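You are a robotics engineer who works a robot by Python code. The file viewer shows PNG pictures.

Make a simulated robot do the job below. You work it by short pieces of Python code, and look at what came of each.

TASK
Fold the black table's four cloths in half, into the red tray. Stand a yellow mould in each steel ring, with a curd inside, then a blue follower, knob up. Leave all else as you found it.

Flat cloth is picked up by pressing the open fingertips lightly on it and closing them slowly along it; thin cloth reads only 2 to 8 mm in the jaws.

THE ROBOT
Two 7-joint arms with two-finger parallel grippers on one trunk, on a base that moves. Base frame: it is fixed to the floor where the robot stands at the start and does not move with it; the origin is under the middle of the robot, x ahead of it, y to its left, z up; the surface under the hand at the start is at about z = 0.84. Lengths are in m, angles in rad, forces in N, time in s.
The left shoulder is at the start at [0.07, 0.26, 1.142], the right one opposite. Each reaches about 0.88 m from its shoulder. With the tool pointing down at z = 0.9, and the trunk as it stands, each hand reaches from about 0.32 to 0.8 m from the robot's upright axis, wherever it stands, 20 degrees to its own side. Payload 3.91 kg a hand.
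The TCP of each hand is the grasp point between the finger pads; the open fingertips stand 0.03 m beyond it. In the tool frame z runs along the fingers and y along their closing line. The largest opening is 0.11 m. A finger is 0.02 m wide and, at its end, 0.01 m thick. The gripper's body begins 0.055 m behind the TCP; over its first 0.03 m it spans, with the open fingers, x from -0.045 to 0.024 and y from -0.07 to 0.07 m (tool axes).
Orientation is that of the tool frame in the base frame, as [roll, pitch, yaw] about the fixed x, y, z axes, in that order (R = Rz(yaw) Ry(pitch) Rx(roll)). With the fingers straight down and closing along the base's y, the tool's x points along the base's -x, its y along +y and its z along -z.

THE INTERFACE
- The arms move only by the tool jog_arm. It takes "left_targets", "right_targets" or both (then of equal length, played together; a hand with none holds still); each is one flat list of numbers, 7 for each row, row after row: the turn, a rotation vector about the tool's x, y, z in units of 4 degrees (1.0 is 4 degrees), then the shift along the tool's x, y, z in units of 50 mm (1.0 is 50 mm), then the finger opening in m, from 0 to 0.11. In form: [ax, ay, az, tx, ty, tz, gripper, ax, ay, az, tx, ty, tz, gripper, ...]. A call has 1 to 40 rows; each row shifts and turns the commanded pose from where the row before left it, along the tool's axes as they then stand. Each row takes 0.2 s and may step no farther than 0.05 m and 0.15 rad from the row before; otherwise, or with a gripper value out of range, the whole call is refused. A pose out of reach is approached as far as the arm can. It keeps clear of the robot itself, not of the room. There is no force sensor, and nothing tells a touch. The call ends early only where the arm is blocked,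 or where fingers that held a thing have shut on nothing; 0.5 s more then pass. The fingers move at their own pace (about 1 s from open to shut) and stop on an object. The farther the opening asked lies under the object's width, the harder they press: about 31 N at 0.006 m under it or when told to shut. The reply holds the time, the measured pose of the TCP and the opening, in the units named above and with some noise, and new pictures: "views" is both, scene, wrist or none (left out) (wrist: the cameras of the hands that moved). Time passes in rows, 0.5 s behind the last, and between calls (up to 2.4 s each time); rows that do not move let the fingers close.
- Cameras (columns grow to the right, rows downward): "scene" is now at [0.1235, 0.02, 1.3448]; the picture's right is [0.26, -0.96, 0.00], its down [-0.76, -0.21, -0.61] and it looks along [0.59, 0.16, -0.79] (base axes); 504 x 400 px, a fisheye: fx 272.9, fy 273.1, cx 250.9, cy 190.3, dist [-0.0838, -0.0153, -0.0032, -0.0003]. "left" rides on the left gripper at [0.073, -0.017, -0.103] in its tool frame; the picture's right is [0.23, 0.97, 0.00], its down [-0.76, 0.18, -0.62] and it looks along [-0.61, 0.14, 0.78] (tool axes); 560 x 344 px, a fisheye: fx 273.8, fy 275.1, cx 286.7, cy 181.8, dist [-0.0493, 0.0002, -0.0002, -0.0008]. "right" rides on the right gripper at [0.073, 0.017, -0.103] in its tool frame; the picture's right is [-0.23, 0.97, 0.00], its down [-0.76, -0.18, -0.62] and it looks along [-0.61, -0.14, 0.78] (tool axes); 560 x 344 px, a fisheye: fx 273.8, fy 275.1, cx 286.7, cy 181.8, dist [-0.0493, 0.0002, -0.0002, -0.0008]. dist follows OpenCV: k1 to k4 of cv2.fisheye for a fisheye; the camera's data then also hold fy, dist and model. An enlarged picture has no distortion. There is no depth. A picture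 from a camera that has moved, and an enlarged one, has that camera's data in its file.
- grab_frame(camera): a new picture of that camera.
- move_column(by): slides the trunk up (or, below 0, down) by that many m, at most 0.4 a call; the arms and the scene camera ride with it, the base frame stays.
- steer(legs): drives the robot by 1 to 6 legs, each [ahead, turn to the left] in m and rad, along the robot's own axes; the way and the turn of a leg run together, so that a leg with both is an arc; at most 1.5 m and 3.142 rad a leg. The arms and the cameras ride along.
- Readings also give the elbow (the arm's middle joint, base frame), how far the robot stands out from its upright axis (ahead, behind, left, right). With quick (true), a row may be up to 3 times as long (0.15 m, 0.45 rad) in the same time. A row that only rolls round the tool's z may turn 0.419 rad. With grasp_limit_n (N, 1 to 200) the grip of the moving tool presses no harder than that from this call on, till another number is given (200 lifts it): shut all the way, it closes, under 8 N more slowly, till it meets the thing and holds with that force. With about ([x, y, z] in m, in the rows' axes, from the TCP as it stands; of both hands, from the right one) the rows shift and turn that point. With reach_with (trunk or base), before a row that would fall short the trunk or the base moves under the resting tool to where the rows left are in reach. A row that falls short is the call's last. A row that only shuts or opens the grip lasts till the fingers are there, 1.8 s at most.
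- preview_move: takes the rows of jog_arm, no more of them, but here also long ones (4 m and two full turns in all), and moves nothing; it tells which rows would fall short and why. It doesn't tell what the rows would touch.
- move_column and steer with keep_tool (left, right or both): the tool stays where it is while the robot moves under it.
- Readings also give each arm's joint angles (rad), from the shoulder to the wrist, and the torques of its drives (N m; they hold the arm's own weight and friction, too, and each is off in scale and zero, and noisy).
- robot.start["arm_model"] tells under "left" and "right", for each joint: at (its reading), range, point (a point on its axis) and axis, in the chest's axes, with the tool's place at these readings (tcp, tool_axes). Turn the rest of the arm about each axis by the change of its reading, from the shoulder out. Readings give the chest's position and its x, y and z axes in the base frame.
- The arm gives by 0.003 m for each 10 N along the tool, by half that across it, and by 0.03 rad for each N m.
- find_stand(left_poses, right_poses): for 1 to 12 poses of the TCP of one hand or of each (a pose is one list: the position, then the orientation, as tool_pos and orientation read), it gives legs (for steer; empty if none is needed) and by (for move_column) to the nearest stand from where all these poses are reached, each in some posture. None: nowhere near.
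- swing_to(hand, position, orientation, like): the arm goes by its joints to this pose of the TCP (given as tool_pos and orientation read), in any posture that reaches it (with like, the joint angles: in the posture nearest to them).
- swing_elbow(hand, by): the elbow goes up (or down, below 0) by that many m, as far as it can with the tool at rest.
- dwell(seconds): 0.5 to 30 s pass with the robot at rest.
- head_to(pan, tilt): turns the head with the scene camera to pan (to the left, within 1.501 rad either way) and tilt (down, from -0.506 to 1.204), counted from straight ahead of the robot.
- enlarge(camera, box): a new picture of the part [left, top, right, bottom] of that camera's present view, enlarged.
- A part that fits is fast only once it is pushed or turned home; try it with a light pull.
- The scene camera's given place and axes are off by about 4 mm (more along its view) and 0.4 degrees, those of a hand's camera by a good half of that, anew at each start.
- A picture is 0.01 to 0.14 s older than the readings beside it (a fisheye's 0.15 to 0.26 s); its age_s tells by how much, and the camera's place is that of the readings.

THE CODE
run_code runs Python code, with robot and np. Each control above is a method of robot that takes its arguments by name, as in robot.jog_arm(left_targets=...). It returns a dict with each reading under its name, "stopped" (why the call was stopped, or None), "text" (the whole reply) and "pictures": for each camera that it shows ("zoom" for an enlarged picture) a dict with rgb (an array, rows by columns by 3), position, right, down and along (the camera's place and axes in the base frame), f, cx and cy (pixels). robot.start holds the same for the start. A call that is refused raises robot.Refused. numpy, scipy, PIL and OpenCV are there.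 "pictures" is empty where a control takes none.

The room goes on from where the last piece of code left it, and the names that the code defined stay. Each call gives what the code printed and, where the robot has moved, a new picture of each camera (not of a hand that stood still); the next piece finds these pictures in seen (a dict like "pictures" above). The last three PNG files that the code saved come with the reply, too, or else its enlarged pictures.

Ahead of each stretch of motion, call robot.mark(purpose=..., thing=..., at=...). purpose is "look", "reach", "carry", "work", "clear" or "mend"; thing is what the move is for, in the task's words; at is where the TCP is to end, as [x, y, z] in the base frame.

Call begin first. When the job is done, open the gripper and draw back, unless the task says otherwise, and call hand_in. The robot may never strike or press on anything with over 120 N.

Request:
begin()

```text
The code runs in /workdir/runs/start0.
time_s: 0.0
left_tool_pos: [0.5616, 0.2919, 1.0911]
left_orientation: [3.14, -0.004, -3.14]
left_grip_width: 0.11
left_joint angles: [2.334, 0.449, -2.271, 1.524, -1.302, 0.688, 2.498]
left_joint torques: [17.3, -1.52, 5.48, -8.35, 0.15, 0.13, 0.08]
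left_elbow: [0.338, 0.403, 1.37]
right_tool_pos: [0.5358, -0.1571, 1.0167]
right_orientation: [3.14, 0.0, -3.14]
right_grip_width: 0.11
right_joint angles: [2.039, 0.339, -1.857, 1.667, -1.405, 0.426, 2.871]
right_joint torques: [21.32, -1.74, 6.07, -2.45, -0.18, 0.11, -0.41]
right_elbow: [0.401, -0.358, 1.299]
trunk travel left (down, up): [-0.652, 0.288]
robot x, y, heading: [-0.002, -0.0023, -0.007]
stands out: [0.62, 0.28, 0.49, 0.43]
chest position: [0.0002, 0.0001, 1.142]
chest axes: [[1.0, 0.0, -0.0002], [0.0, 1.0, 0.0], [0.0002, 0.0, 1.0]]
head pan, tilt: [0.267, 0.909]
at 0 s; pictures: scene, right, left
```

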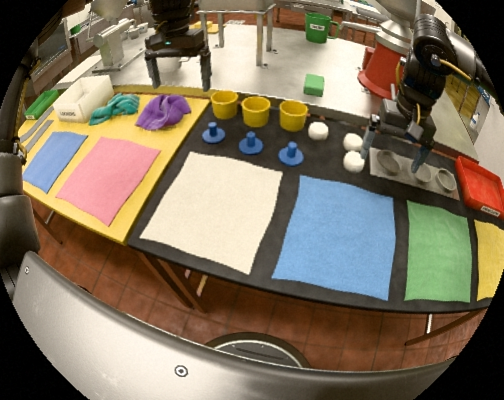

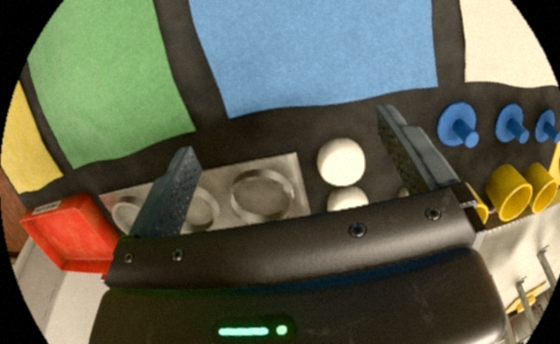

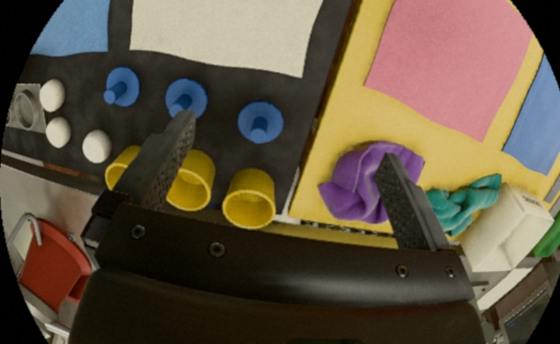

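```python
import cv2, json
from PIL import Image
print(robot.start.keys())
for k,v in robot.start.items():
    if k not in('pictures','text'): print(k, v)
for k,p in robot.start['pictures'].items():
    print(k,{a:(b if a!='rgb' else b.shape) for a,b in p.items()})
print([m for m in dir(robot) if not m.startswith('_')])
```

```text
dict_keys(['stopped', 'text', 'time_s', 'left_tool_pos', 'left_orientation', 'left_grip_width', 'left_joint angles', 'left_joint torques', 'left_elbow', 'right_tool_pos', 'right_orientation', 'right_grip_width', 'right_joint angles', 'right_joint torques', 'right_elbow', 'trunk travel left (down, up)', 'robot x, y, heading', 'stands out', 'chest position', 'chest axes', 'head pan, tilt', 'pictures', 'arm_model'])
stopped None
time_s 0.0
left_tool_pos [0.5616, 0.2919, 1.0911]
left_orientation [3.14, -0.004, -3.14]
left_grip_width 0.11
left_joint angles [2.334, 0.449, -2.271, 1.524, -1.302, 0.688, 2.498]
left_joint torques [17.3, -1.52, 5.48, -8.35, 0.15, 0.13, 0.08]
left_elbow [0.338, 0.403, 1.37]
right_tool_pos [0.5358, -0.1571, 1.0167]
right_orientation [3.14, 0.0, -3.14]
right_grip_width 0.11
right_joint angles [2.039, 0.339, -1.857, 1.667, -1.405, 0.426, 2.871]
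right_joint torques [21.32, -1.74, 6.07, -2.45, -0.18, 0.11, -0.41]
right_elbow [0.401, -0.358, 1.299]
trunk travel left (down, up) [-0.652, 0.288]
robot x, y, heading [-0.002, -0.0023, -0.007]
stands out [0.62, 0.28, 0.49, 0.43]
chest position [0.0002, 0.0001, 1.142]
chest axes [[1.0, 0.0, -0.0002], [0.0, 1.0, 0.0], [0.0002, 0.0, 1.0]]
head pan, tilt [0.267, 0.909]
arm_model {'left': {'at': [2.33281, 0.44785, -2.27137, 1.5242, -1.30184, 0.68714, 2.49792], 'range': [[-1.15192, 2.96706], [-0.40143, 2.56563], [-2.56563, 2.56563], [0.03491, 2.51327], [-1.46608, 1.46608], [-2.00713, 2.00713], [-3.00197, 3.00197]], 'point': [[0.0698, 0.1877, 0.0001], [0.0698, 0.2601, 0.0001], [0.1438, 0.3092, 0.0708], [0.3377, 0.4026, 0.2283], [0.5227, 0.2619, 0.1995], [0.5617, 0.2916, 0.1395], [0.5616, 0.2916, 0.0845]], 'axis': [[0.0, -1.0, 0.0], [-0.6905, 0.0, 0.7233], [-0.652, -0.433, -0.6224], [0.326, 0.5811, -0.7457], [-0.6195, -0.4646, -0.6328], [-0.6018, 0.7986, 0.0028], [0.0032, -0.0011, 1.0]], 'slides': [False, False, False, False, False, False, False], 'tcp': [0.5611, 0.2918, -0.0505], 'tool_axes': [[-1.0, -0.0021, 0.0032], [-0.0021, 1.0, 0.0011], [-0.0032, 0.0011, -1.0]]}, 'right': {'at': [2.03785, 0.33877, -1.85703, 1.66766, -1.40516, 0.42551, 2.87072], 'range': [[-1.15192, 2.96706], [-0.40143, 2.56563], [-2.56563, 2.56563], [0.03491, 2.51327], [-1.46608, 1.46608], [-2.00713, 2.00713], [-3.00197, 3.00197]], 'point': [[0.0698, -0.1878, 0.0001], [0.0698, -0.2602, 0.0001], [0.1654, -0.2979, 0.0483], [0.4012, -0.3579, 0.1574], [0.5046, -0.149, 0.1356], [0.5355, -0.1575, 0.065], [0.5354, -0.1574, 0.01]], 'axis': [[0.0, -1.0, 0.0], [0.4504, 0.0, -0.8928], [0.8421, -0.3324, 0.4248], [-0.3483, 0.2662, 0.8988], [0.878, -0.2433, 0.4123], [0.2666, 0.9638, 0.0012], [-0.0003, 0.0013, -1.0]], 'slides':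 [False, False, False, False, False, False, False], 'tcp': [0.5354, -0.1572, -0.125], 'tool_axes': [[-1.0, -0.0011, 0.0003], [-0.0011, 1.0, 0.0013], [-0.0003, 0.0013, -1.0]]}}
scene {'position': array([0.1235, 0.02  , 1.3448]), 'right': array([ 0.2636, -0.9646,  0.    ]), 'down': array([-0.7608, -0.2079, -0.6147]), 'along': array([ 0.593 ,  0.162 , -0.7887]), 'f': 272.9, 'cx': 250.9, 'cy': 190.3, 'fy': 273.1, 'dist': array([-0.0838, -0.0153, -0.0032, -0.0003]), 'model': 'fisheye', 'age_s': 0.163, 'rgb': (400, 504, 3)}
right {'position': array([ 0.4634, -0.1407,  1.1194]), 'right': array([ 2.255e-01,  9.742e-01, -4.000e-04]), 'down': array([ 0.7632, -0.1765,  0.6216]), 'along': array([ 0.6054, -0.1405, -0.7833]), 'f': 273.8, 'cx': 286.7, 'cy': 181.8, 'fy': 275.1, 'dist': array([-0.0493,  0.0002, -0.0002, -0.0008]), 'model': 'fisheye', 'age_s': 0.199, 'rgb': (344, 560, 3)}
left {'position': array([0.4891, 0.2743, 1.1949]), 'right': array([-0.2297,  0.9733,  0.0012]), 'down': array([0.7643, 0.1796, 0.6194]), 'along': array([ 0.6026,  0.1432, -0.7851]), 'f': 273.8, 'cx': 286.7, 'cy': 181.8, 'fy': 275.1, 'dist': array([-0.0493,  0.0002, -0.0002, -0.0008]), 'model': 'fisheye', 'age_s': 0.184, 'rgb': (344, 560, 3)}
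['Refused', 'start']
at 0 s; pictures: none, as the robot has not moved
```

```python
from scipy.spatial.transform import Rotation as Rot
def ray(p,u,v):
    f=p['f']; fy=p.get('fy',f)
    x=(u-p['cx'])/f; y=(v-p['cy'])/fy
    if p.get('model')=='fisheye':
        k=p['dist']; td=np.hypot(x,y)
        t=td
        for _ in range(30):
            g=t*(1+k[0]*t**2+k[1]*t**4+k[2]*t**6+k[3]*t**8)-td
            dg=1+3*k[0]*t**2+5*k[1]*t**4+7*k[2]*t**6+9*k[3]*t**8
            t-=g/dg
        s=np.sin(t)/td if td>1e-9 else 1
        d=np.array([x*s,y*s,np.cos(t)])
    else:
        d=np.array([x,y,1.]); d/=np.linalg.norm(d)
    return d[0]*np.array(p['right'])+d[1]*np.array(p['down'])+d[2]*np.array(p['along'])
def onz(p,u,v,z=0.84):
    d=ray(p,u,v); o=np.array(p['position']); return o+d*(z-o[2])/d[2]
def proj(p,P):
    P=np.asarray(P,float); d=P-np.array(p['position'])
    x=d@np.array(p['right']); y=d@np.array(p['down']); z=d@np.array(p['along'])
    f=p['f']; fy=p.get('fy',f)
    if p.get('model')=='fisheye':
        r=np.hypot(x,y); t=np.arctan2(r,z); k=p['dist']
        td=t*(1+k[0]*t**2+k[1]*t**4+k[2]*t**6+k[3]*t**8)
        s=td/np.maximum(r,1e-12)
        return np.stack([p['cx']+f*x*s,p['cy']+fy*y*s],-1)
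    return np.stack([p['cx']+f*x/z,p['cy']+fy*y/z],-1)
def ortho(p,x0,x1,y0,y1,z=0.84,res=0.001,grid=0.05):
    # top view: up = +x, left = +y
    xs=np.arange(x1,x0,-res); ys=np.arange(y1,y0,-res)
    X,Y=np.meshgrid(xs,ys,indexing='ij')
    uv=proj(p,np.stack([X,Y,np.full_like(X,z)],-1)).astype(np.float32)
    im=cv2.remap(np.ascontiguousarray(p['rgb']),uv[...,0],uv[...,1],cv2.INTER_CUBIC)
    if grid:
        ov=im.copy()
        for gx in np.arange(np.ceil(x0/grid)*grid,x1,grid):
            r=int(round((x1-gx)/res)); cv2.line(ov,(0,r),(im.shape[1],r),(0,255,255),1)
        for gy in np.arange(np.ceil(y0/grid)*grid,y1,grid):
            c=int(round((y1-gy)/res)); cv2.line(ov,(c,0),(c,im.shape[0]),(0,255,255),1)
        im=cv2.addWeighted(im,0.75,ov,0.25,0)
        for gx in np.arange(np.ceil(x0/grid)*grid,x1,grid):
            r=int(round((x1-gx)/res)); cv2.putText(im,'%.2f'%gx,(0,r-2),0,0.38,(255,0,255),1)
        for gy in np.arange(np.ceil(y0/grid)*grid,y1,grid):
            c=int(round((y1-gy)/res)); cv2.putText(im,'%.2f'%gy,(c-15,10),0,0.36,(255,0,255),1)
    return im
def save(im,name,s=1):
    if s!=1: im=cv2.resize(im,None,fx=s,fy=s,interpolation=cv2.INTER_CUBIC)
    Image.fromarray(im).save(name)
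S0=robot.start['pictures']
save(ortho(S0['scene'],0.15,0.95,-0.9,0.6,res=0.00125),'o.png')
z1=robot.enlarge(camera='scene',box=[180,70,380,190])['pictures']['zoom']
z2=robot.enlarge(camera='scene',box=[330,110,504,240])['pictures']['zoom']
save(z1['rgb'],'z1.png');save(z2['rgb'],'z2.png')
print({a:(b if a!='rgb' else b.shape) for a,b in z1.items()})
```

```text
{'position': array([0.1235, 0.02  , 1.3448]), 'right': array([ 0.2636, -0.9646,  0.    ]), 'down': array([-0.7608, -0.2079, -0.6147]), 'along': array([ 0.593 ,  0.162 , -0.7887]), 'f': 573.6, 'cx': 168.3, 'cy': 408.3, 'age_s': 0.163, 'rgb': (504, 504, 3)}
at 0 s; pictures: o.png, z1.png, z2.png
```

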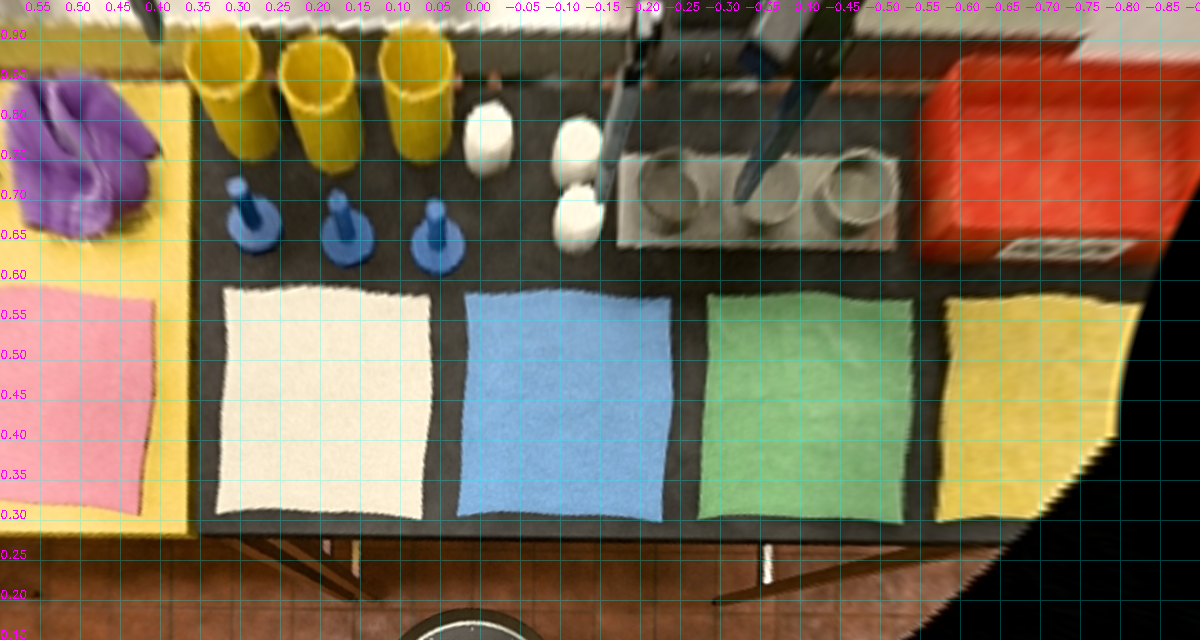

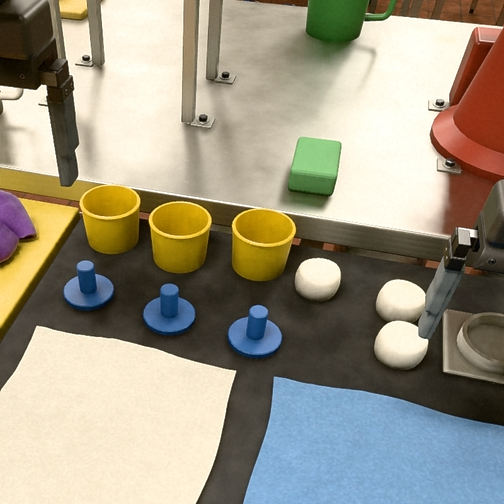

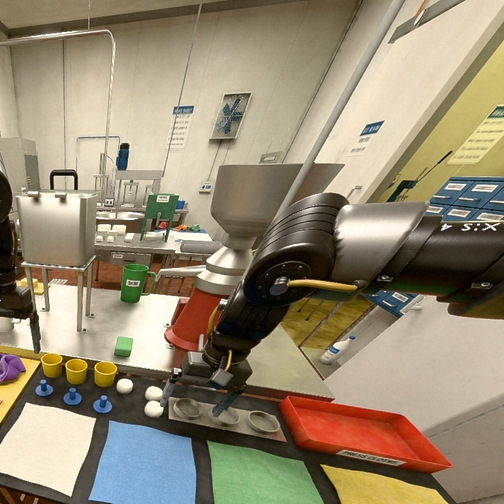

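```python
robot.mark(purpose='look',thing='red tray and cloths',at=[0.5358,-0.1571,1.0167])
r=robot.head_to(pan=-0.80,tilt=0.75)
S1=r['pictures']['scene']
print(r['text'])
save(ortho(S1,0.15,0.95,-1.2,0.2,res=0.00125),'o.png')
save(S1['rgb'],'s.png',2)
```

```text
time_s: 1.7
left_tool_pos: [0.5616, 0.2919, 1.0911]
left_orientation: [3.14, -0.004, -3.14]
left_grip_width: 0.11
left_joint angles: [2.334, 0.449, -2.271, 1.524, -1.302, 0.688, 2.498]
left_joint torques: [17.31, -1.62, 4.69, -8.24, 0.17, 0.09, 0.05]
left_elbow: [0.338, 0.403, 1.37]
right_tool_pos: [0.5358, -0.1571, 1.0167]
right_orientation: [3.14, 0.0, -3.14]
right_grip_width: 0.11
right_joint angles: [2.039, 0.339, -1.857, 1.667, -1.405, 0.426, 2.871]
right_joint torques: [21.4, -1.8, 6.07, -2.35, -0.18, 0.09, -0.4]
right_elbow: [0.401, -0.358, 1.299]
trunk travel left (down, up): [-0.652, 0.288]
robot x, y, heading: [-0.002, -0.0023, -0.007]
stands out: [0.62, 0.28, 0.49, 0.43]
chest position: [0.0002, 0.0001, 1.142]
chest axes: [[1.0, 0.0, -0.0002], [0.0, 1.0, 0.0], [0.0002, 0.0, 1.0]]
head pan, tilt: [-0.798, 0.749]
at 2 s; pictures: scene, o.png, s.png
```

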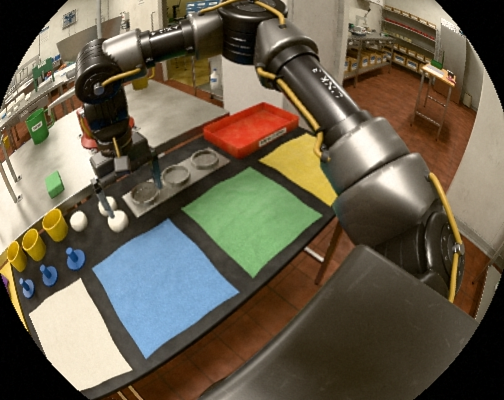

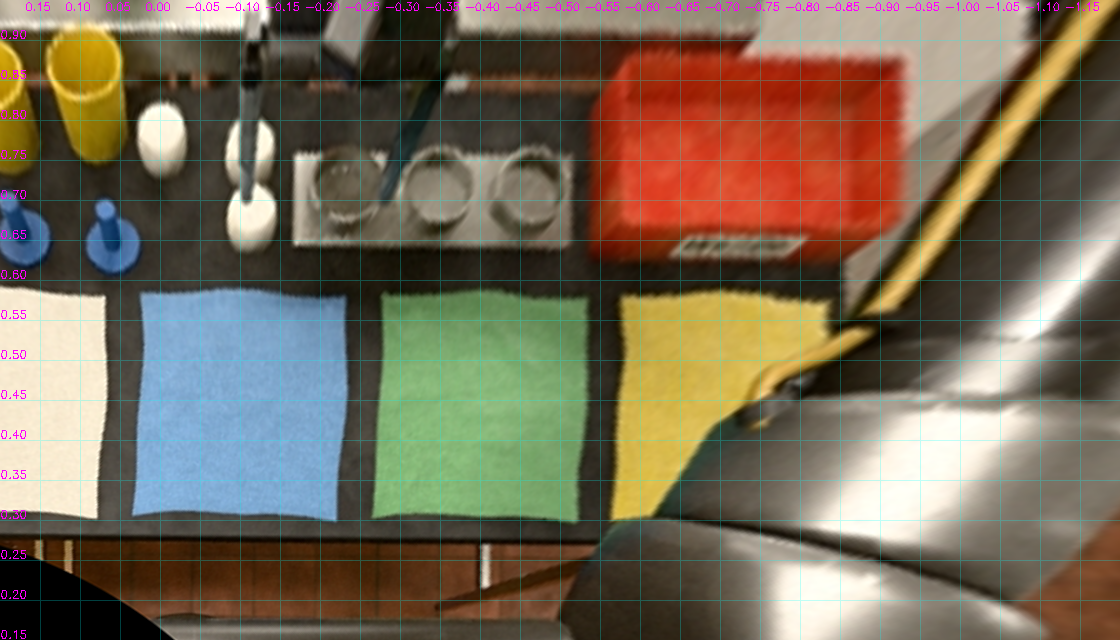

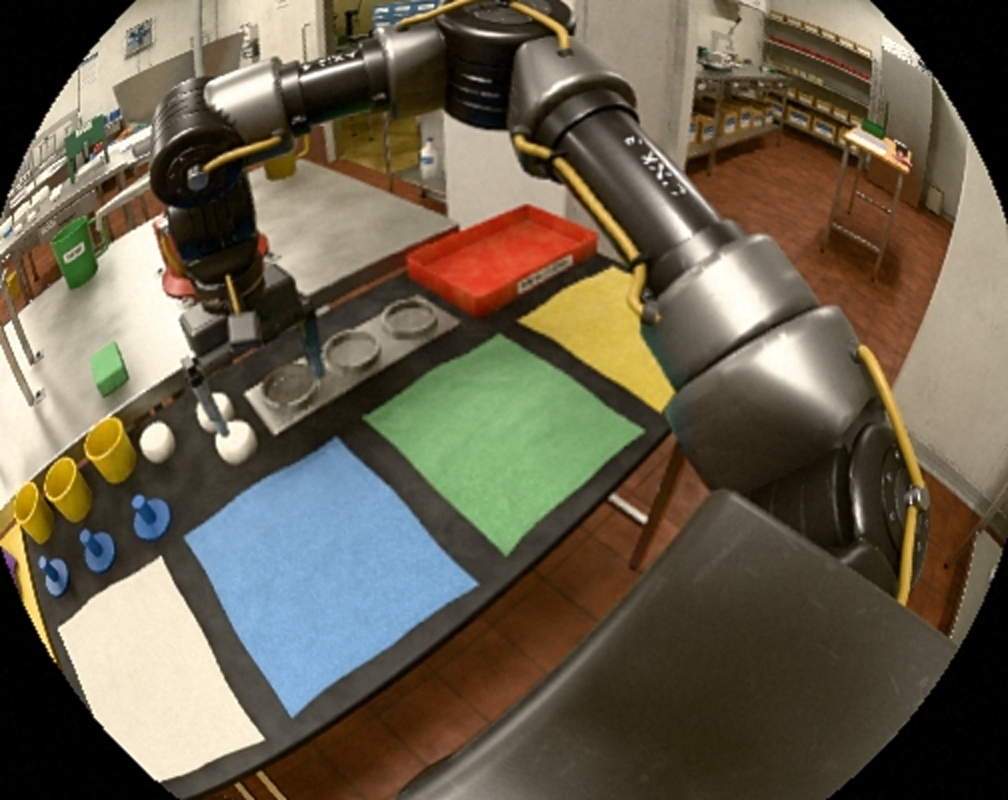

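```python
Z={}
Z['tray']=robot.enlarge(camera='scene',box=[195,85,315,185])['pictures']['zoom']
Z['rings']=robot.enlarge(camera='scene',box=[115,135,235,225])['pictures']['zoom']
Z['curds']=robot.enlarge(camera='scene',box=[30,180,140,280])['pictures']['zoom']
for k in Z: save(Z[k]['rgb'],k+'.png',2)
```

```text
at 2 s; pictures: tray.png, rings.png, curds.png
```

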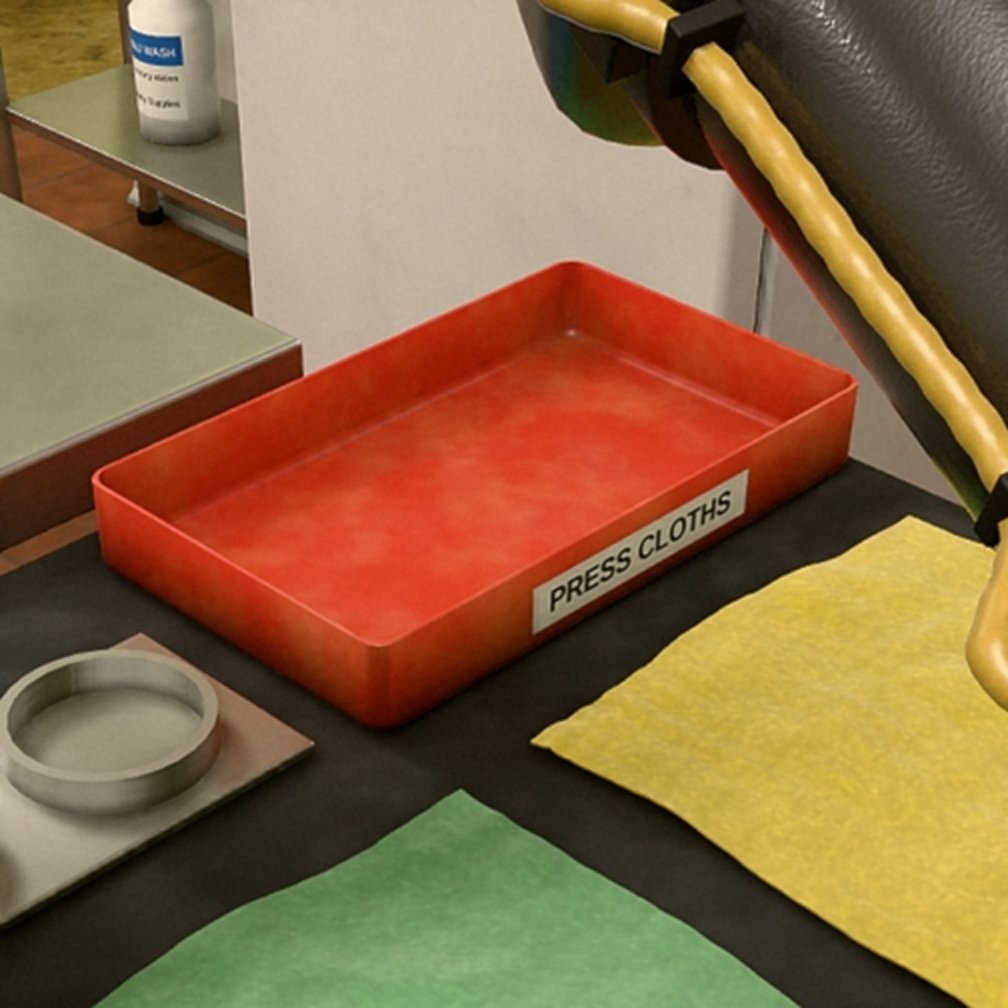

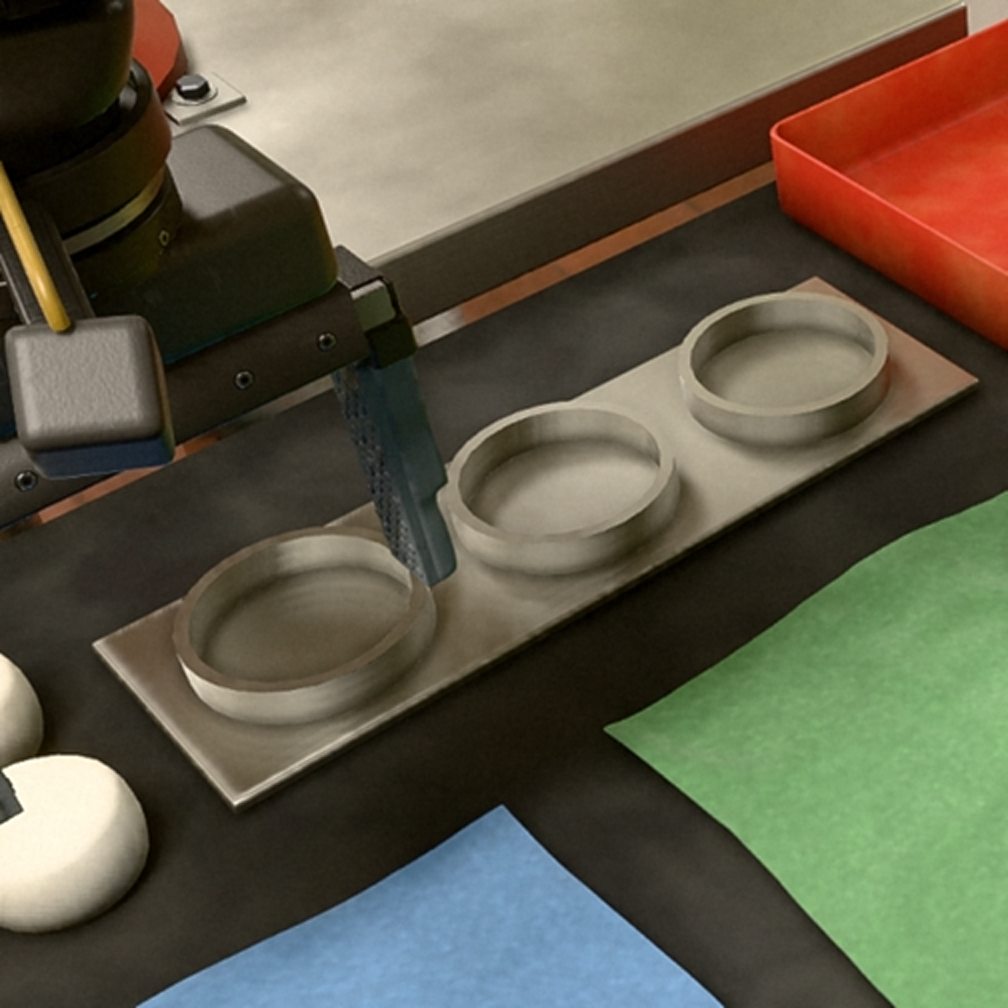

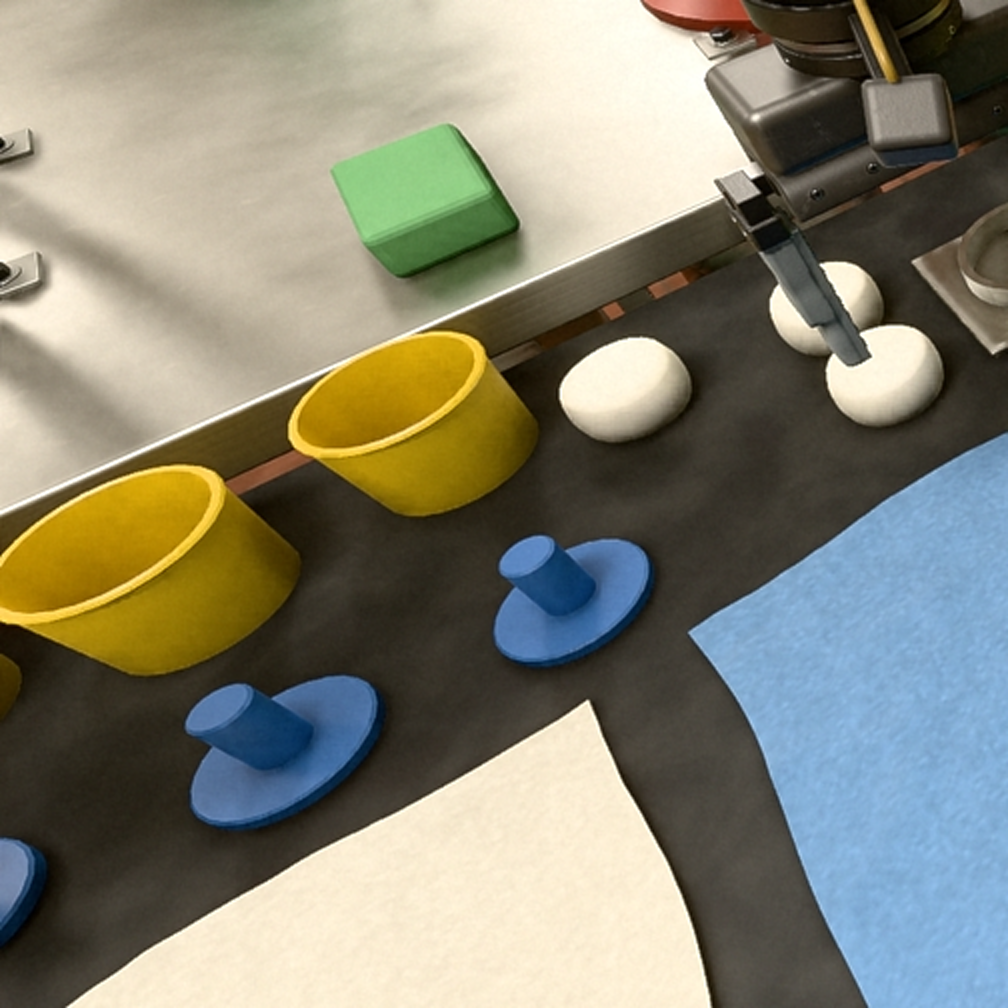

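```python
Z['R1']=robot.enlarge(camera='right',box=[190,70,390,230])['pictures']['zoom']
Z['L1']=robot.enlarge(camera='left',box=[90,30,320,240])['pictures']['zoom']
Z['R2']=robot.enlarge(camera='right',box=[400,50,560,230])['pictures']['zoom']
for k in ['R1','L1','R2']: save(Z[k]['rgb'],k+'.png',2); print(Z[k]['rgb'].shape,Z[k]['f'])
```

```text
(560, 560, 3) 675.6
(560, 560, 3) 450.1
(560, 560, 3) 227.2
at 2 s; pictures: R1.png, L1.png, R2.png
```

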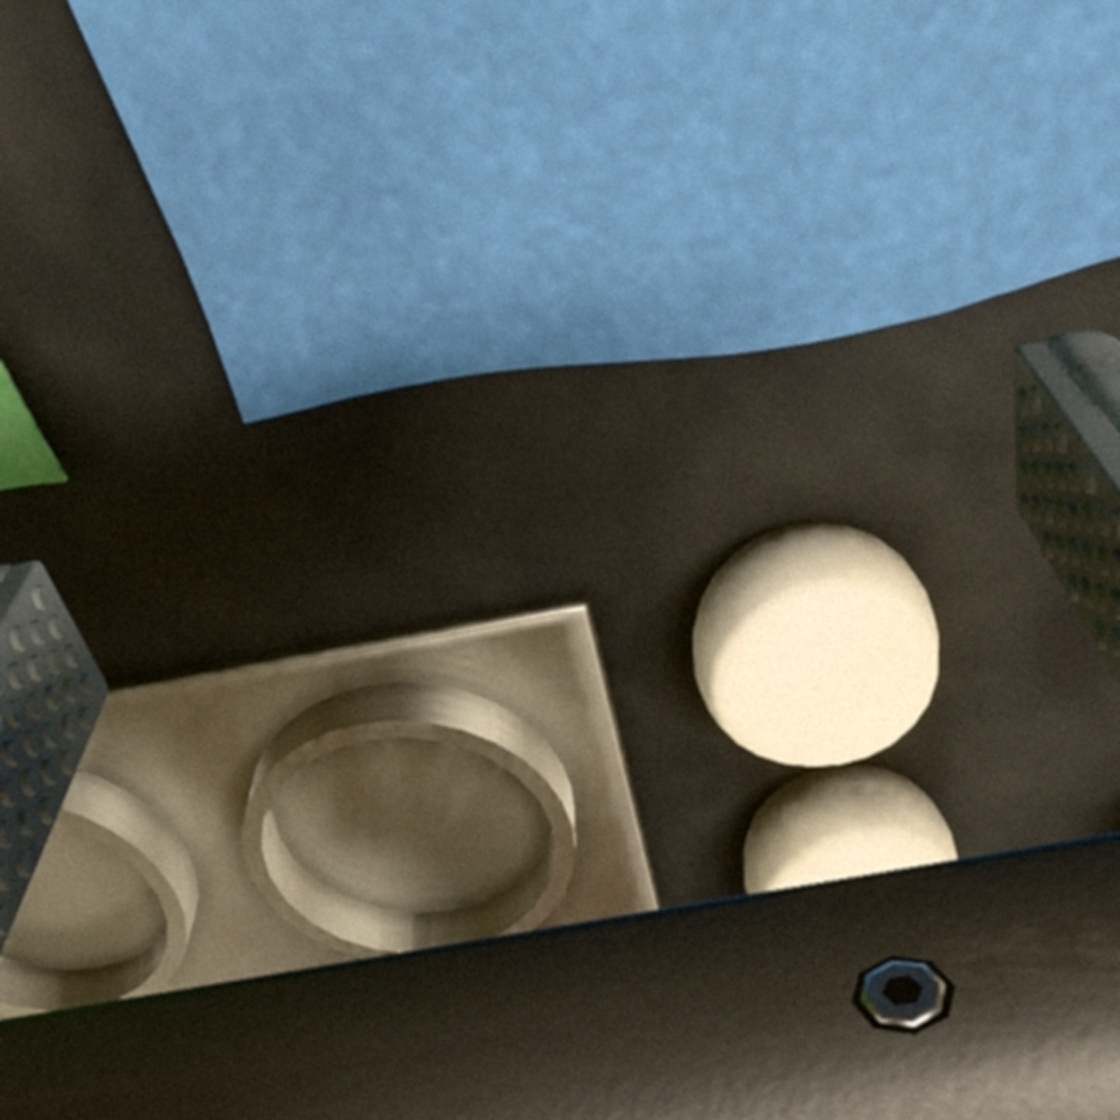

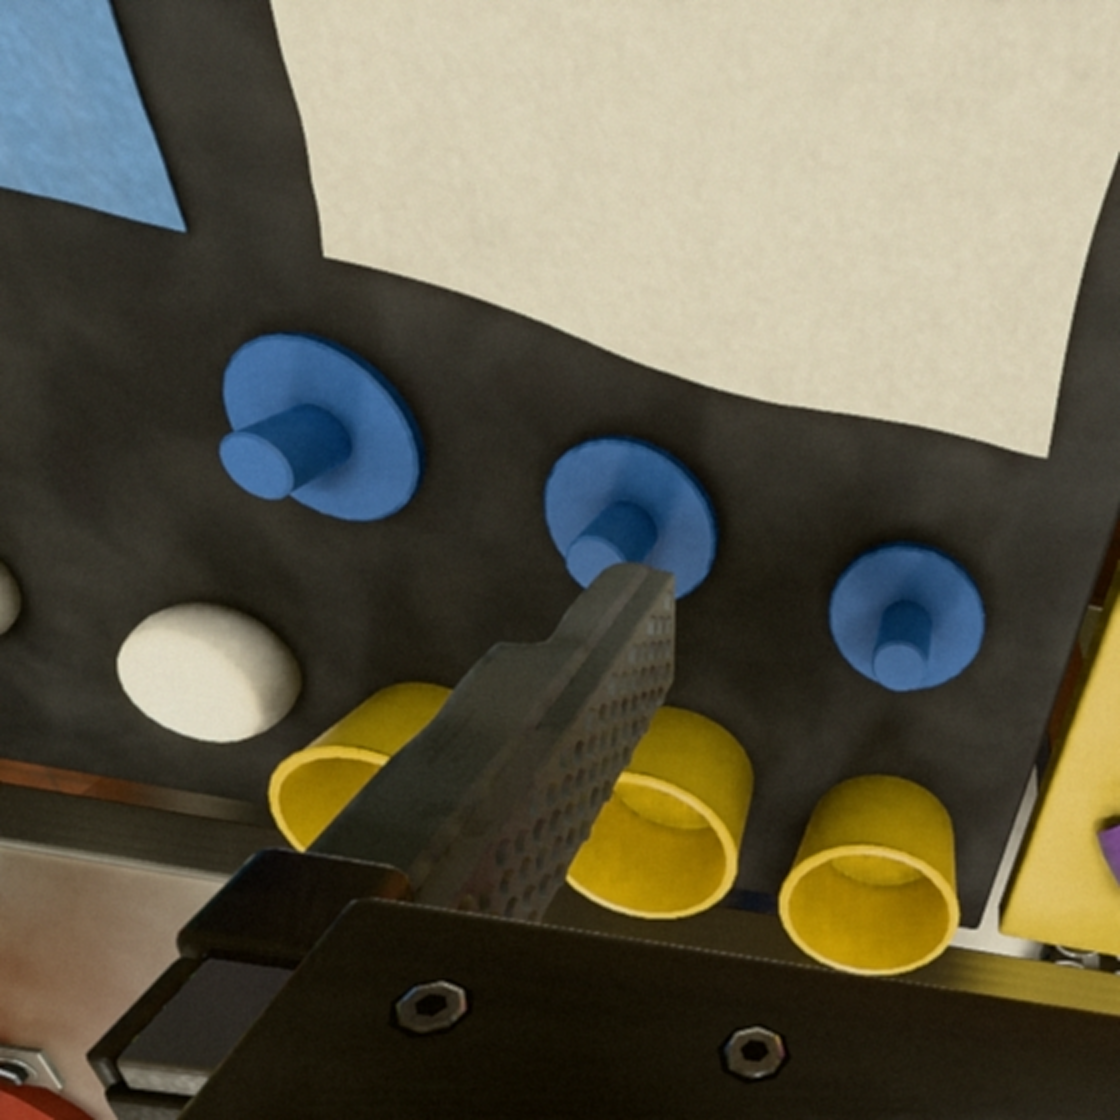

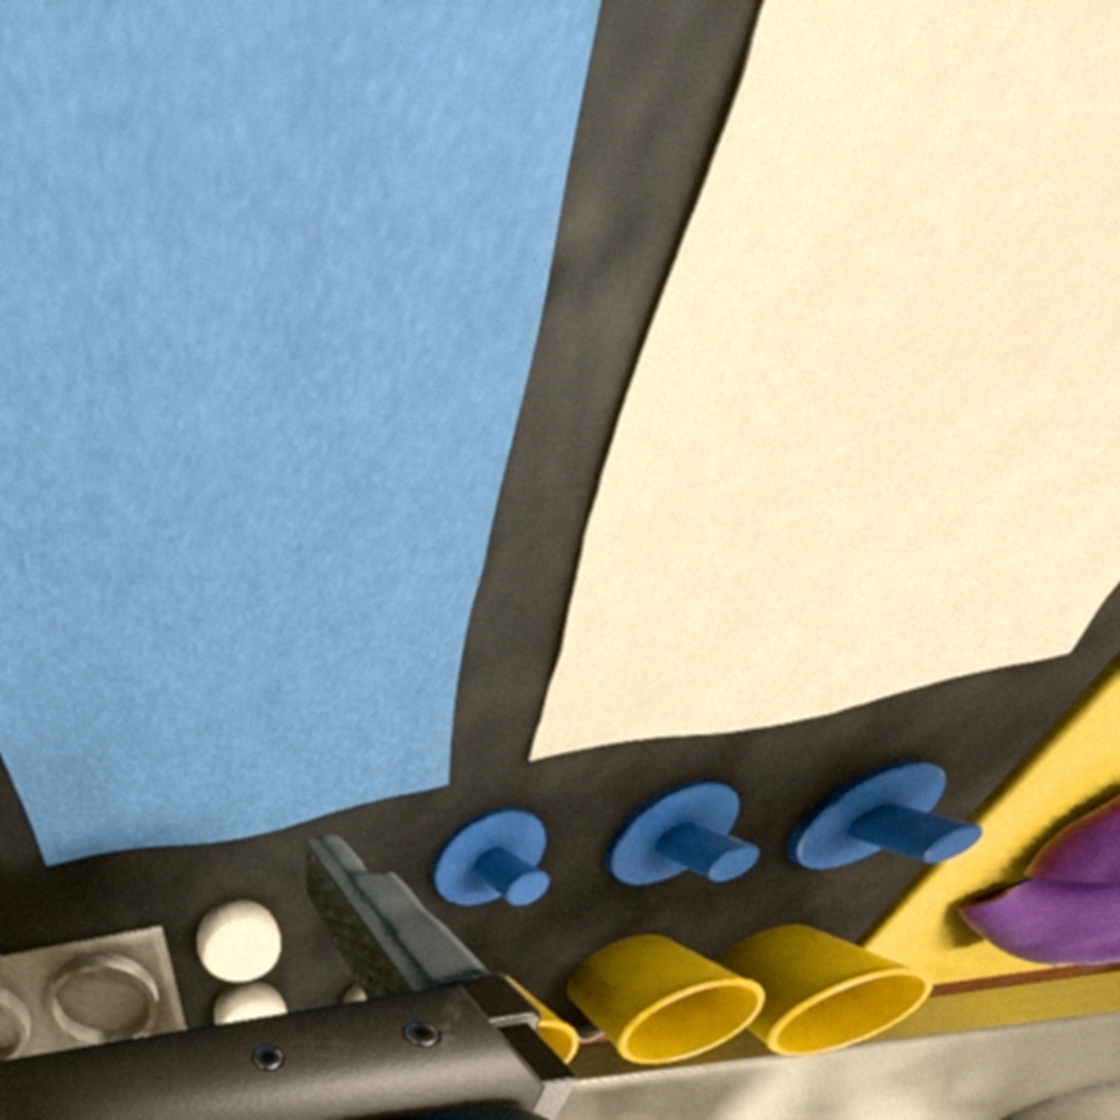

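```python
def tri(obs):
    A=np.zeros((3,3));b=np.zeros(3);L=[]
    for p,u,v in obs:
        d=ray(p,u,v);o=np.array(p['position']);M=np.eye(3)-np.outer(d,d);A+=M;b+=M@o;L.append((M,o))
    P=np.linalg.solve(A,b)
    return P.round(4),[round(float(np.linalg.norm(M@(P-o))),4) for M,o in L]
def h(k,u,v): return (Z[k],(u+.5)/2-.5,(v+.5)/2-.5)
Z['z1']=z1
print('blue far left',tri([h('L1',186,232),h('R2',448,785),h('curds',689,632)]),tri([h('L1',186,232),h('R2',448,785)]))
print('cream far right',tri([h('L1',324,257),h('R2',529,761),h('curds',589,700)]),tri([h('L1',324,257),h('R2',529,761)]))
print('cream far left',tri([h('L1',1047,457),h('R2',1070,653),(z1,37,326)]),tri([h('L1',1047,457),h('R2',1070,653)]))
print('blue far right',tri([h('R1',245,423),h('rings',502,805)]))
print('green far left',tri([h('R1',67,482),h('rings',605,729)]))
print('plate nl',tri([h('R1',585,604),h('rings',237,805)]))
print('knob1',tri([h('L1',256,465),h('R2',528,887),h('curds',527,557),(z1,259,311)]))
print('knob2',tri([h('R2',734,861),h('curds',218,709),(z1,169,289)]))
print('knob3',tri([h('L1',899,663),h('R2',952,842),(z1,85,266)]))
print('mould3',tri([h('L1',869,909),h('R2',850,1012),(z1,110,202)]))
print('mould2',tri([h('R2',692,1020),(z1,181,220),h('curds',108,542)]))
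print('mould1',tri([(z1,264,228),h('curds',388,394),h('L1',345,815)]))
```

```text
blue far left (array([0.5827, 0.0205, 0.8366]), [0.0014, 0.0033, 0.0041]) (array([0.5829, 0.0177, 0.8349]), [0.0003, 0.0003])
cream far right (array([0.5794, 0.0644, 0.8368]), [0.0019, 0.0037, 0.0047]) (array([0.5796, 0.0613, 0.8349]), [0.0007, 0.0007])
cream far left (array([0.5871, 0.3184, 0.8357]), [0.0002, 0.0024, 0.0022]) (array([0.5868, 0.3189, 0.8334]), [0.001, 0.001])
blue far right (array([ 0.575 , -0.2321,  0.8408]), [0.0014, 0.0014])
green far left (array([ 0.5792, -0.2771,  0.8413]), [0.0008, 0.0008])
plate nl (array([ 0.6376, -0.168 ,  0.8428]), [0.0018, 0.0018])
knob1 (array([0.6388, 0.0528, 0.8801]), [0.0006, 0.0042, 0.0053, 0.0033])
knob2 (array([0.6508, 0.1663, 0.8775]), [0.0051, 0.005, 0.0037])
knob3 (array([0.6651, 0.2775, 0.8767]), [0.0005, 0.0041, 0.0037])
mould3 (array([0.7853, 0.2846, 0.893 ]), [0.0007, 0.0044, 0.0037])
mould2 (array([0.769 , 0.1829, 0.8945]), [0.0056, 0.0047, 0.0054])
mould1 (array([0.7648, 0.0718, 0.9096]), [0.0033, 0.0031, 0.001])
at 2 s; pictures: none, as the robot has not moved
```

```python
print(onz(S1,317,283,0), onz(S0['scene'],204,310,0), onz(S0['scene'],407,343,0))
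Z['leg']=robot.enlarge(camera='scene',box=[240,190,380,330])['pictures']['zoom']
save(Z['leg']['rgb'],'leg.png',2)
save(ortho(S1,-1.0,1.2,-2.5,0.6,z=0,res=0.003,grid=0.2),'o.png')
save(S0['scene']['rgb'],'s.png',2)
```

```text
[ 0.32214153 -0.8156395   0.        ] [0.33833198 0.32267543 0.        ] [ 0.32424541 -0.82667306  0.        ]
at 2 s; pictures: leg.png, o.png, s.png
```

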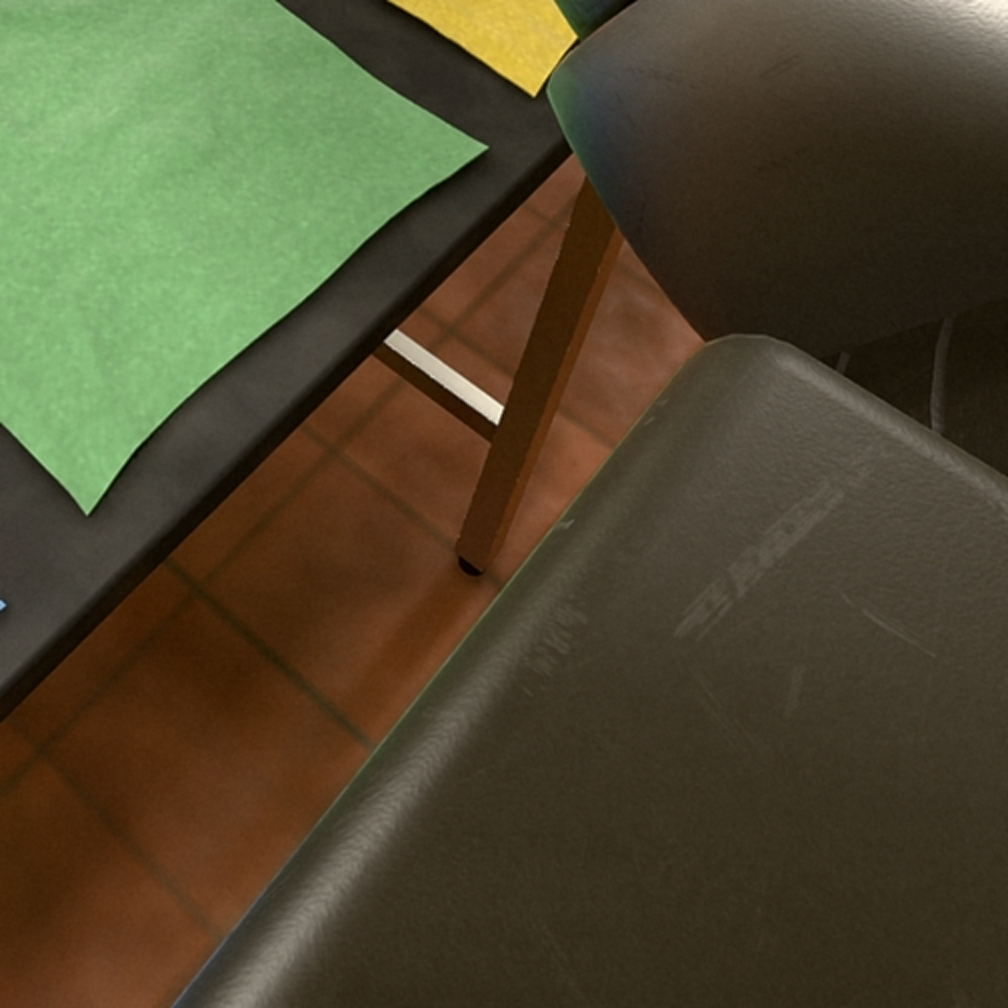

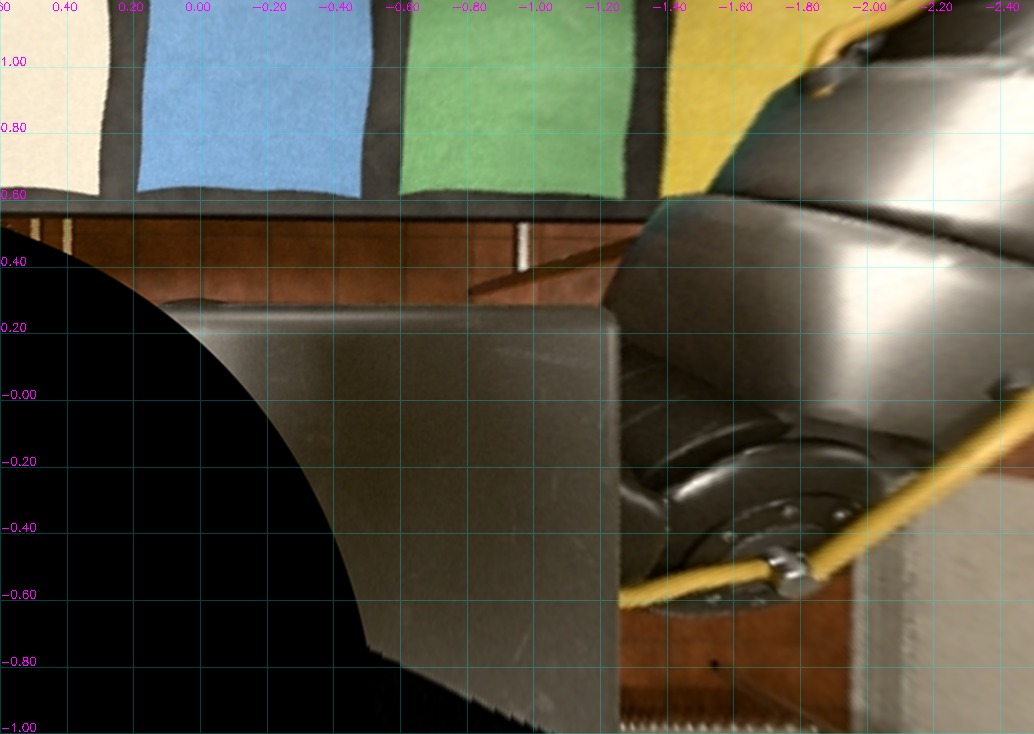

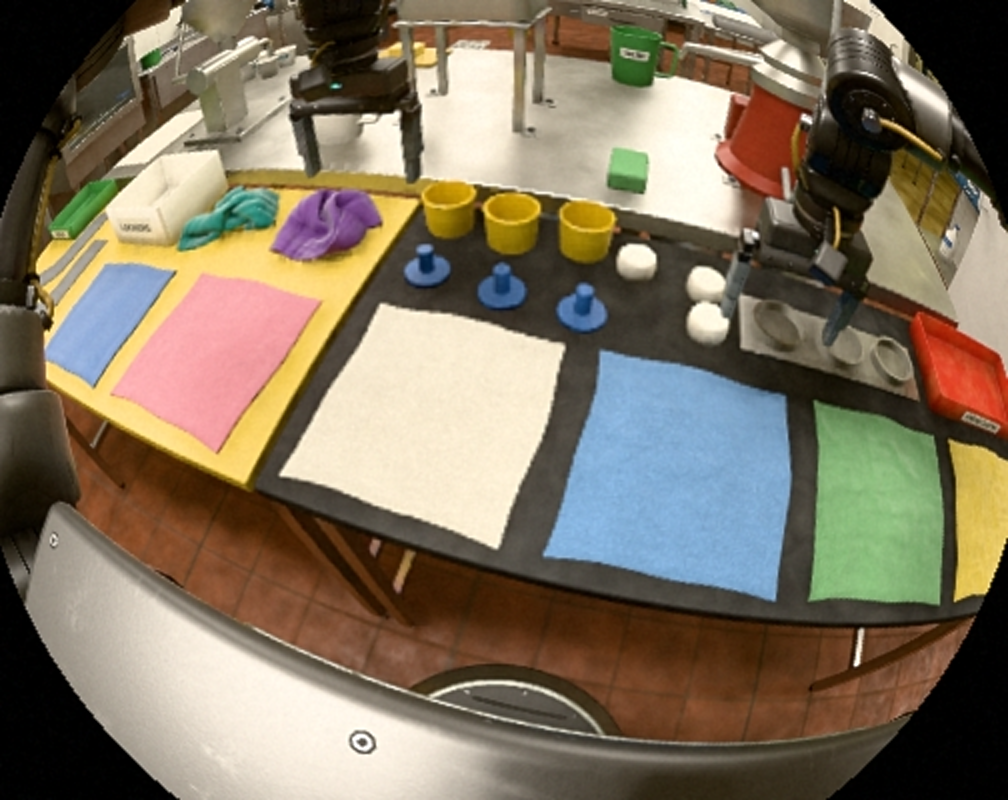

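```python
from scipy.optimize import least_squares
AM=robot.start['arm_model']
def fk(side,q,full=False):
    m=AM[side]; R=np.eye(3); t=np.zeros(3); pts=[]
    for i in range(7):
        p=np.array(m['point'][i]); a=np.array(m['axis'][i]); a=a/np.linalg.norm(a)
        pts.append(R@p+t)
        Ri=Rot.from_rotvec(a*(q[i]-m['at'][i])).as_matrix(); ti=p-Ri@p
        t=R@ti+t; R=R@Ri
    P=R@np.array(m['tcp'])+t; Rt=R@np.array(m['tool_axes']).T
    return (P,Rt,pts) if full else (P,Rt)
def Rz(a): return Rot.from_euler('z',a).as_matrix()
def Ry(a): return Rot.from_euler('y',a).as_matrix()
def Rx(a): return Rot.from_euler('x',a).as_matrix()
RD=np.diag([-1.,1,-1])
def ik(side,P,R,base=(0,0,0),cz=1.142,q0=None):
    Rb=Rz(base[2]); Pc=Rb.T@(np.array(P)-np.array([base[0],base[1],cz])); Rc=Rb.T@R
    rg=np.array(AM[side]['range']); lo=rg[:,0]+0.03; hi=rg[:,1]-0.03
    if q0 is None: q0=np.array(AM[side]['at'])
    q0=np.clip(q0,lo+1e-4,hi-1e-4)
    def f(q):
        p,r=fk(side,q)
        return np.r_[(p-Pc),0.2*Rot.from_matrix(r@Rc.T).as_rotvec(),0.002*(q-q0)]
    s=least_squares(f,q0,bounds=(lo,hi),max_nfev=60)
    return s.x,np.linalg.norm(s.fun[:6])
# tray fit
T=Z['tray']
top={'NL':(371,646),'FL':(88,476),'FR':(573,257),'NR':(864,381)}
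bot={'NL':(377,733),'NR':(851,461),'FL':(102,560)}
for zt in (0.872,0.877,0.882):
    print(zt,{k:onz(*h('tray',*v),zt)[:2].round(3) for k,v in top.items()})
print({k:onz(*h('tray',*v),0.838)[:2].round(3) for k,v in bot.items()})
print('floor FR',onz(*h('tray',572,333),0.841))
def cmask(p,x0,x1,y0,y1,res=0.001): return ortho(p,x0,x1,y0,y1,z=0.838,res=res,grid=0.02)
save(ortho(S0['scene'],0.26,0.62,-0.28,0.38,z=0.838,res=0.0006,grid=0.05),'o.png')
```

```text
0.872 {'NL': array([ 0.636, -0.545]), 'FL': array([ 0.827, -0.549]), 'FR': array([ 0.823, -0.874]), 'NR': array([ 0.628, -0.869])}
0.877 {'NL': array([ 0.631, -0.54 ]), 'FL': array([ 0.819, -0.544]), 'FR': array([ 0.816, -0.866]), 'NR': array([ 0.623, -0.861])}
0.882 {'NL': array([ 0.625, -0.535]), 'FL': array([ 0.812, -0.539]), 'FR': array([ 0.809, -0.857]), 'NR': array([ 0.617, -0.853])}
{'NL': array([ 0.625, -0.536]), 'NR': array([ 0.619, -0.854]), 'FL': array([ 0.812, -0.54 ])}
floor FR [ 0.80594446 -0.85569807  0.841     ]
at 2 s; pictures: o.png
```

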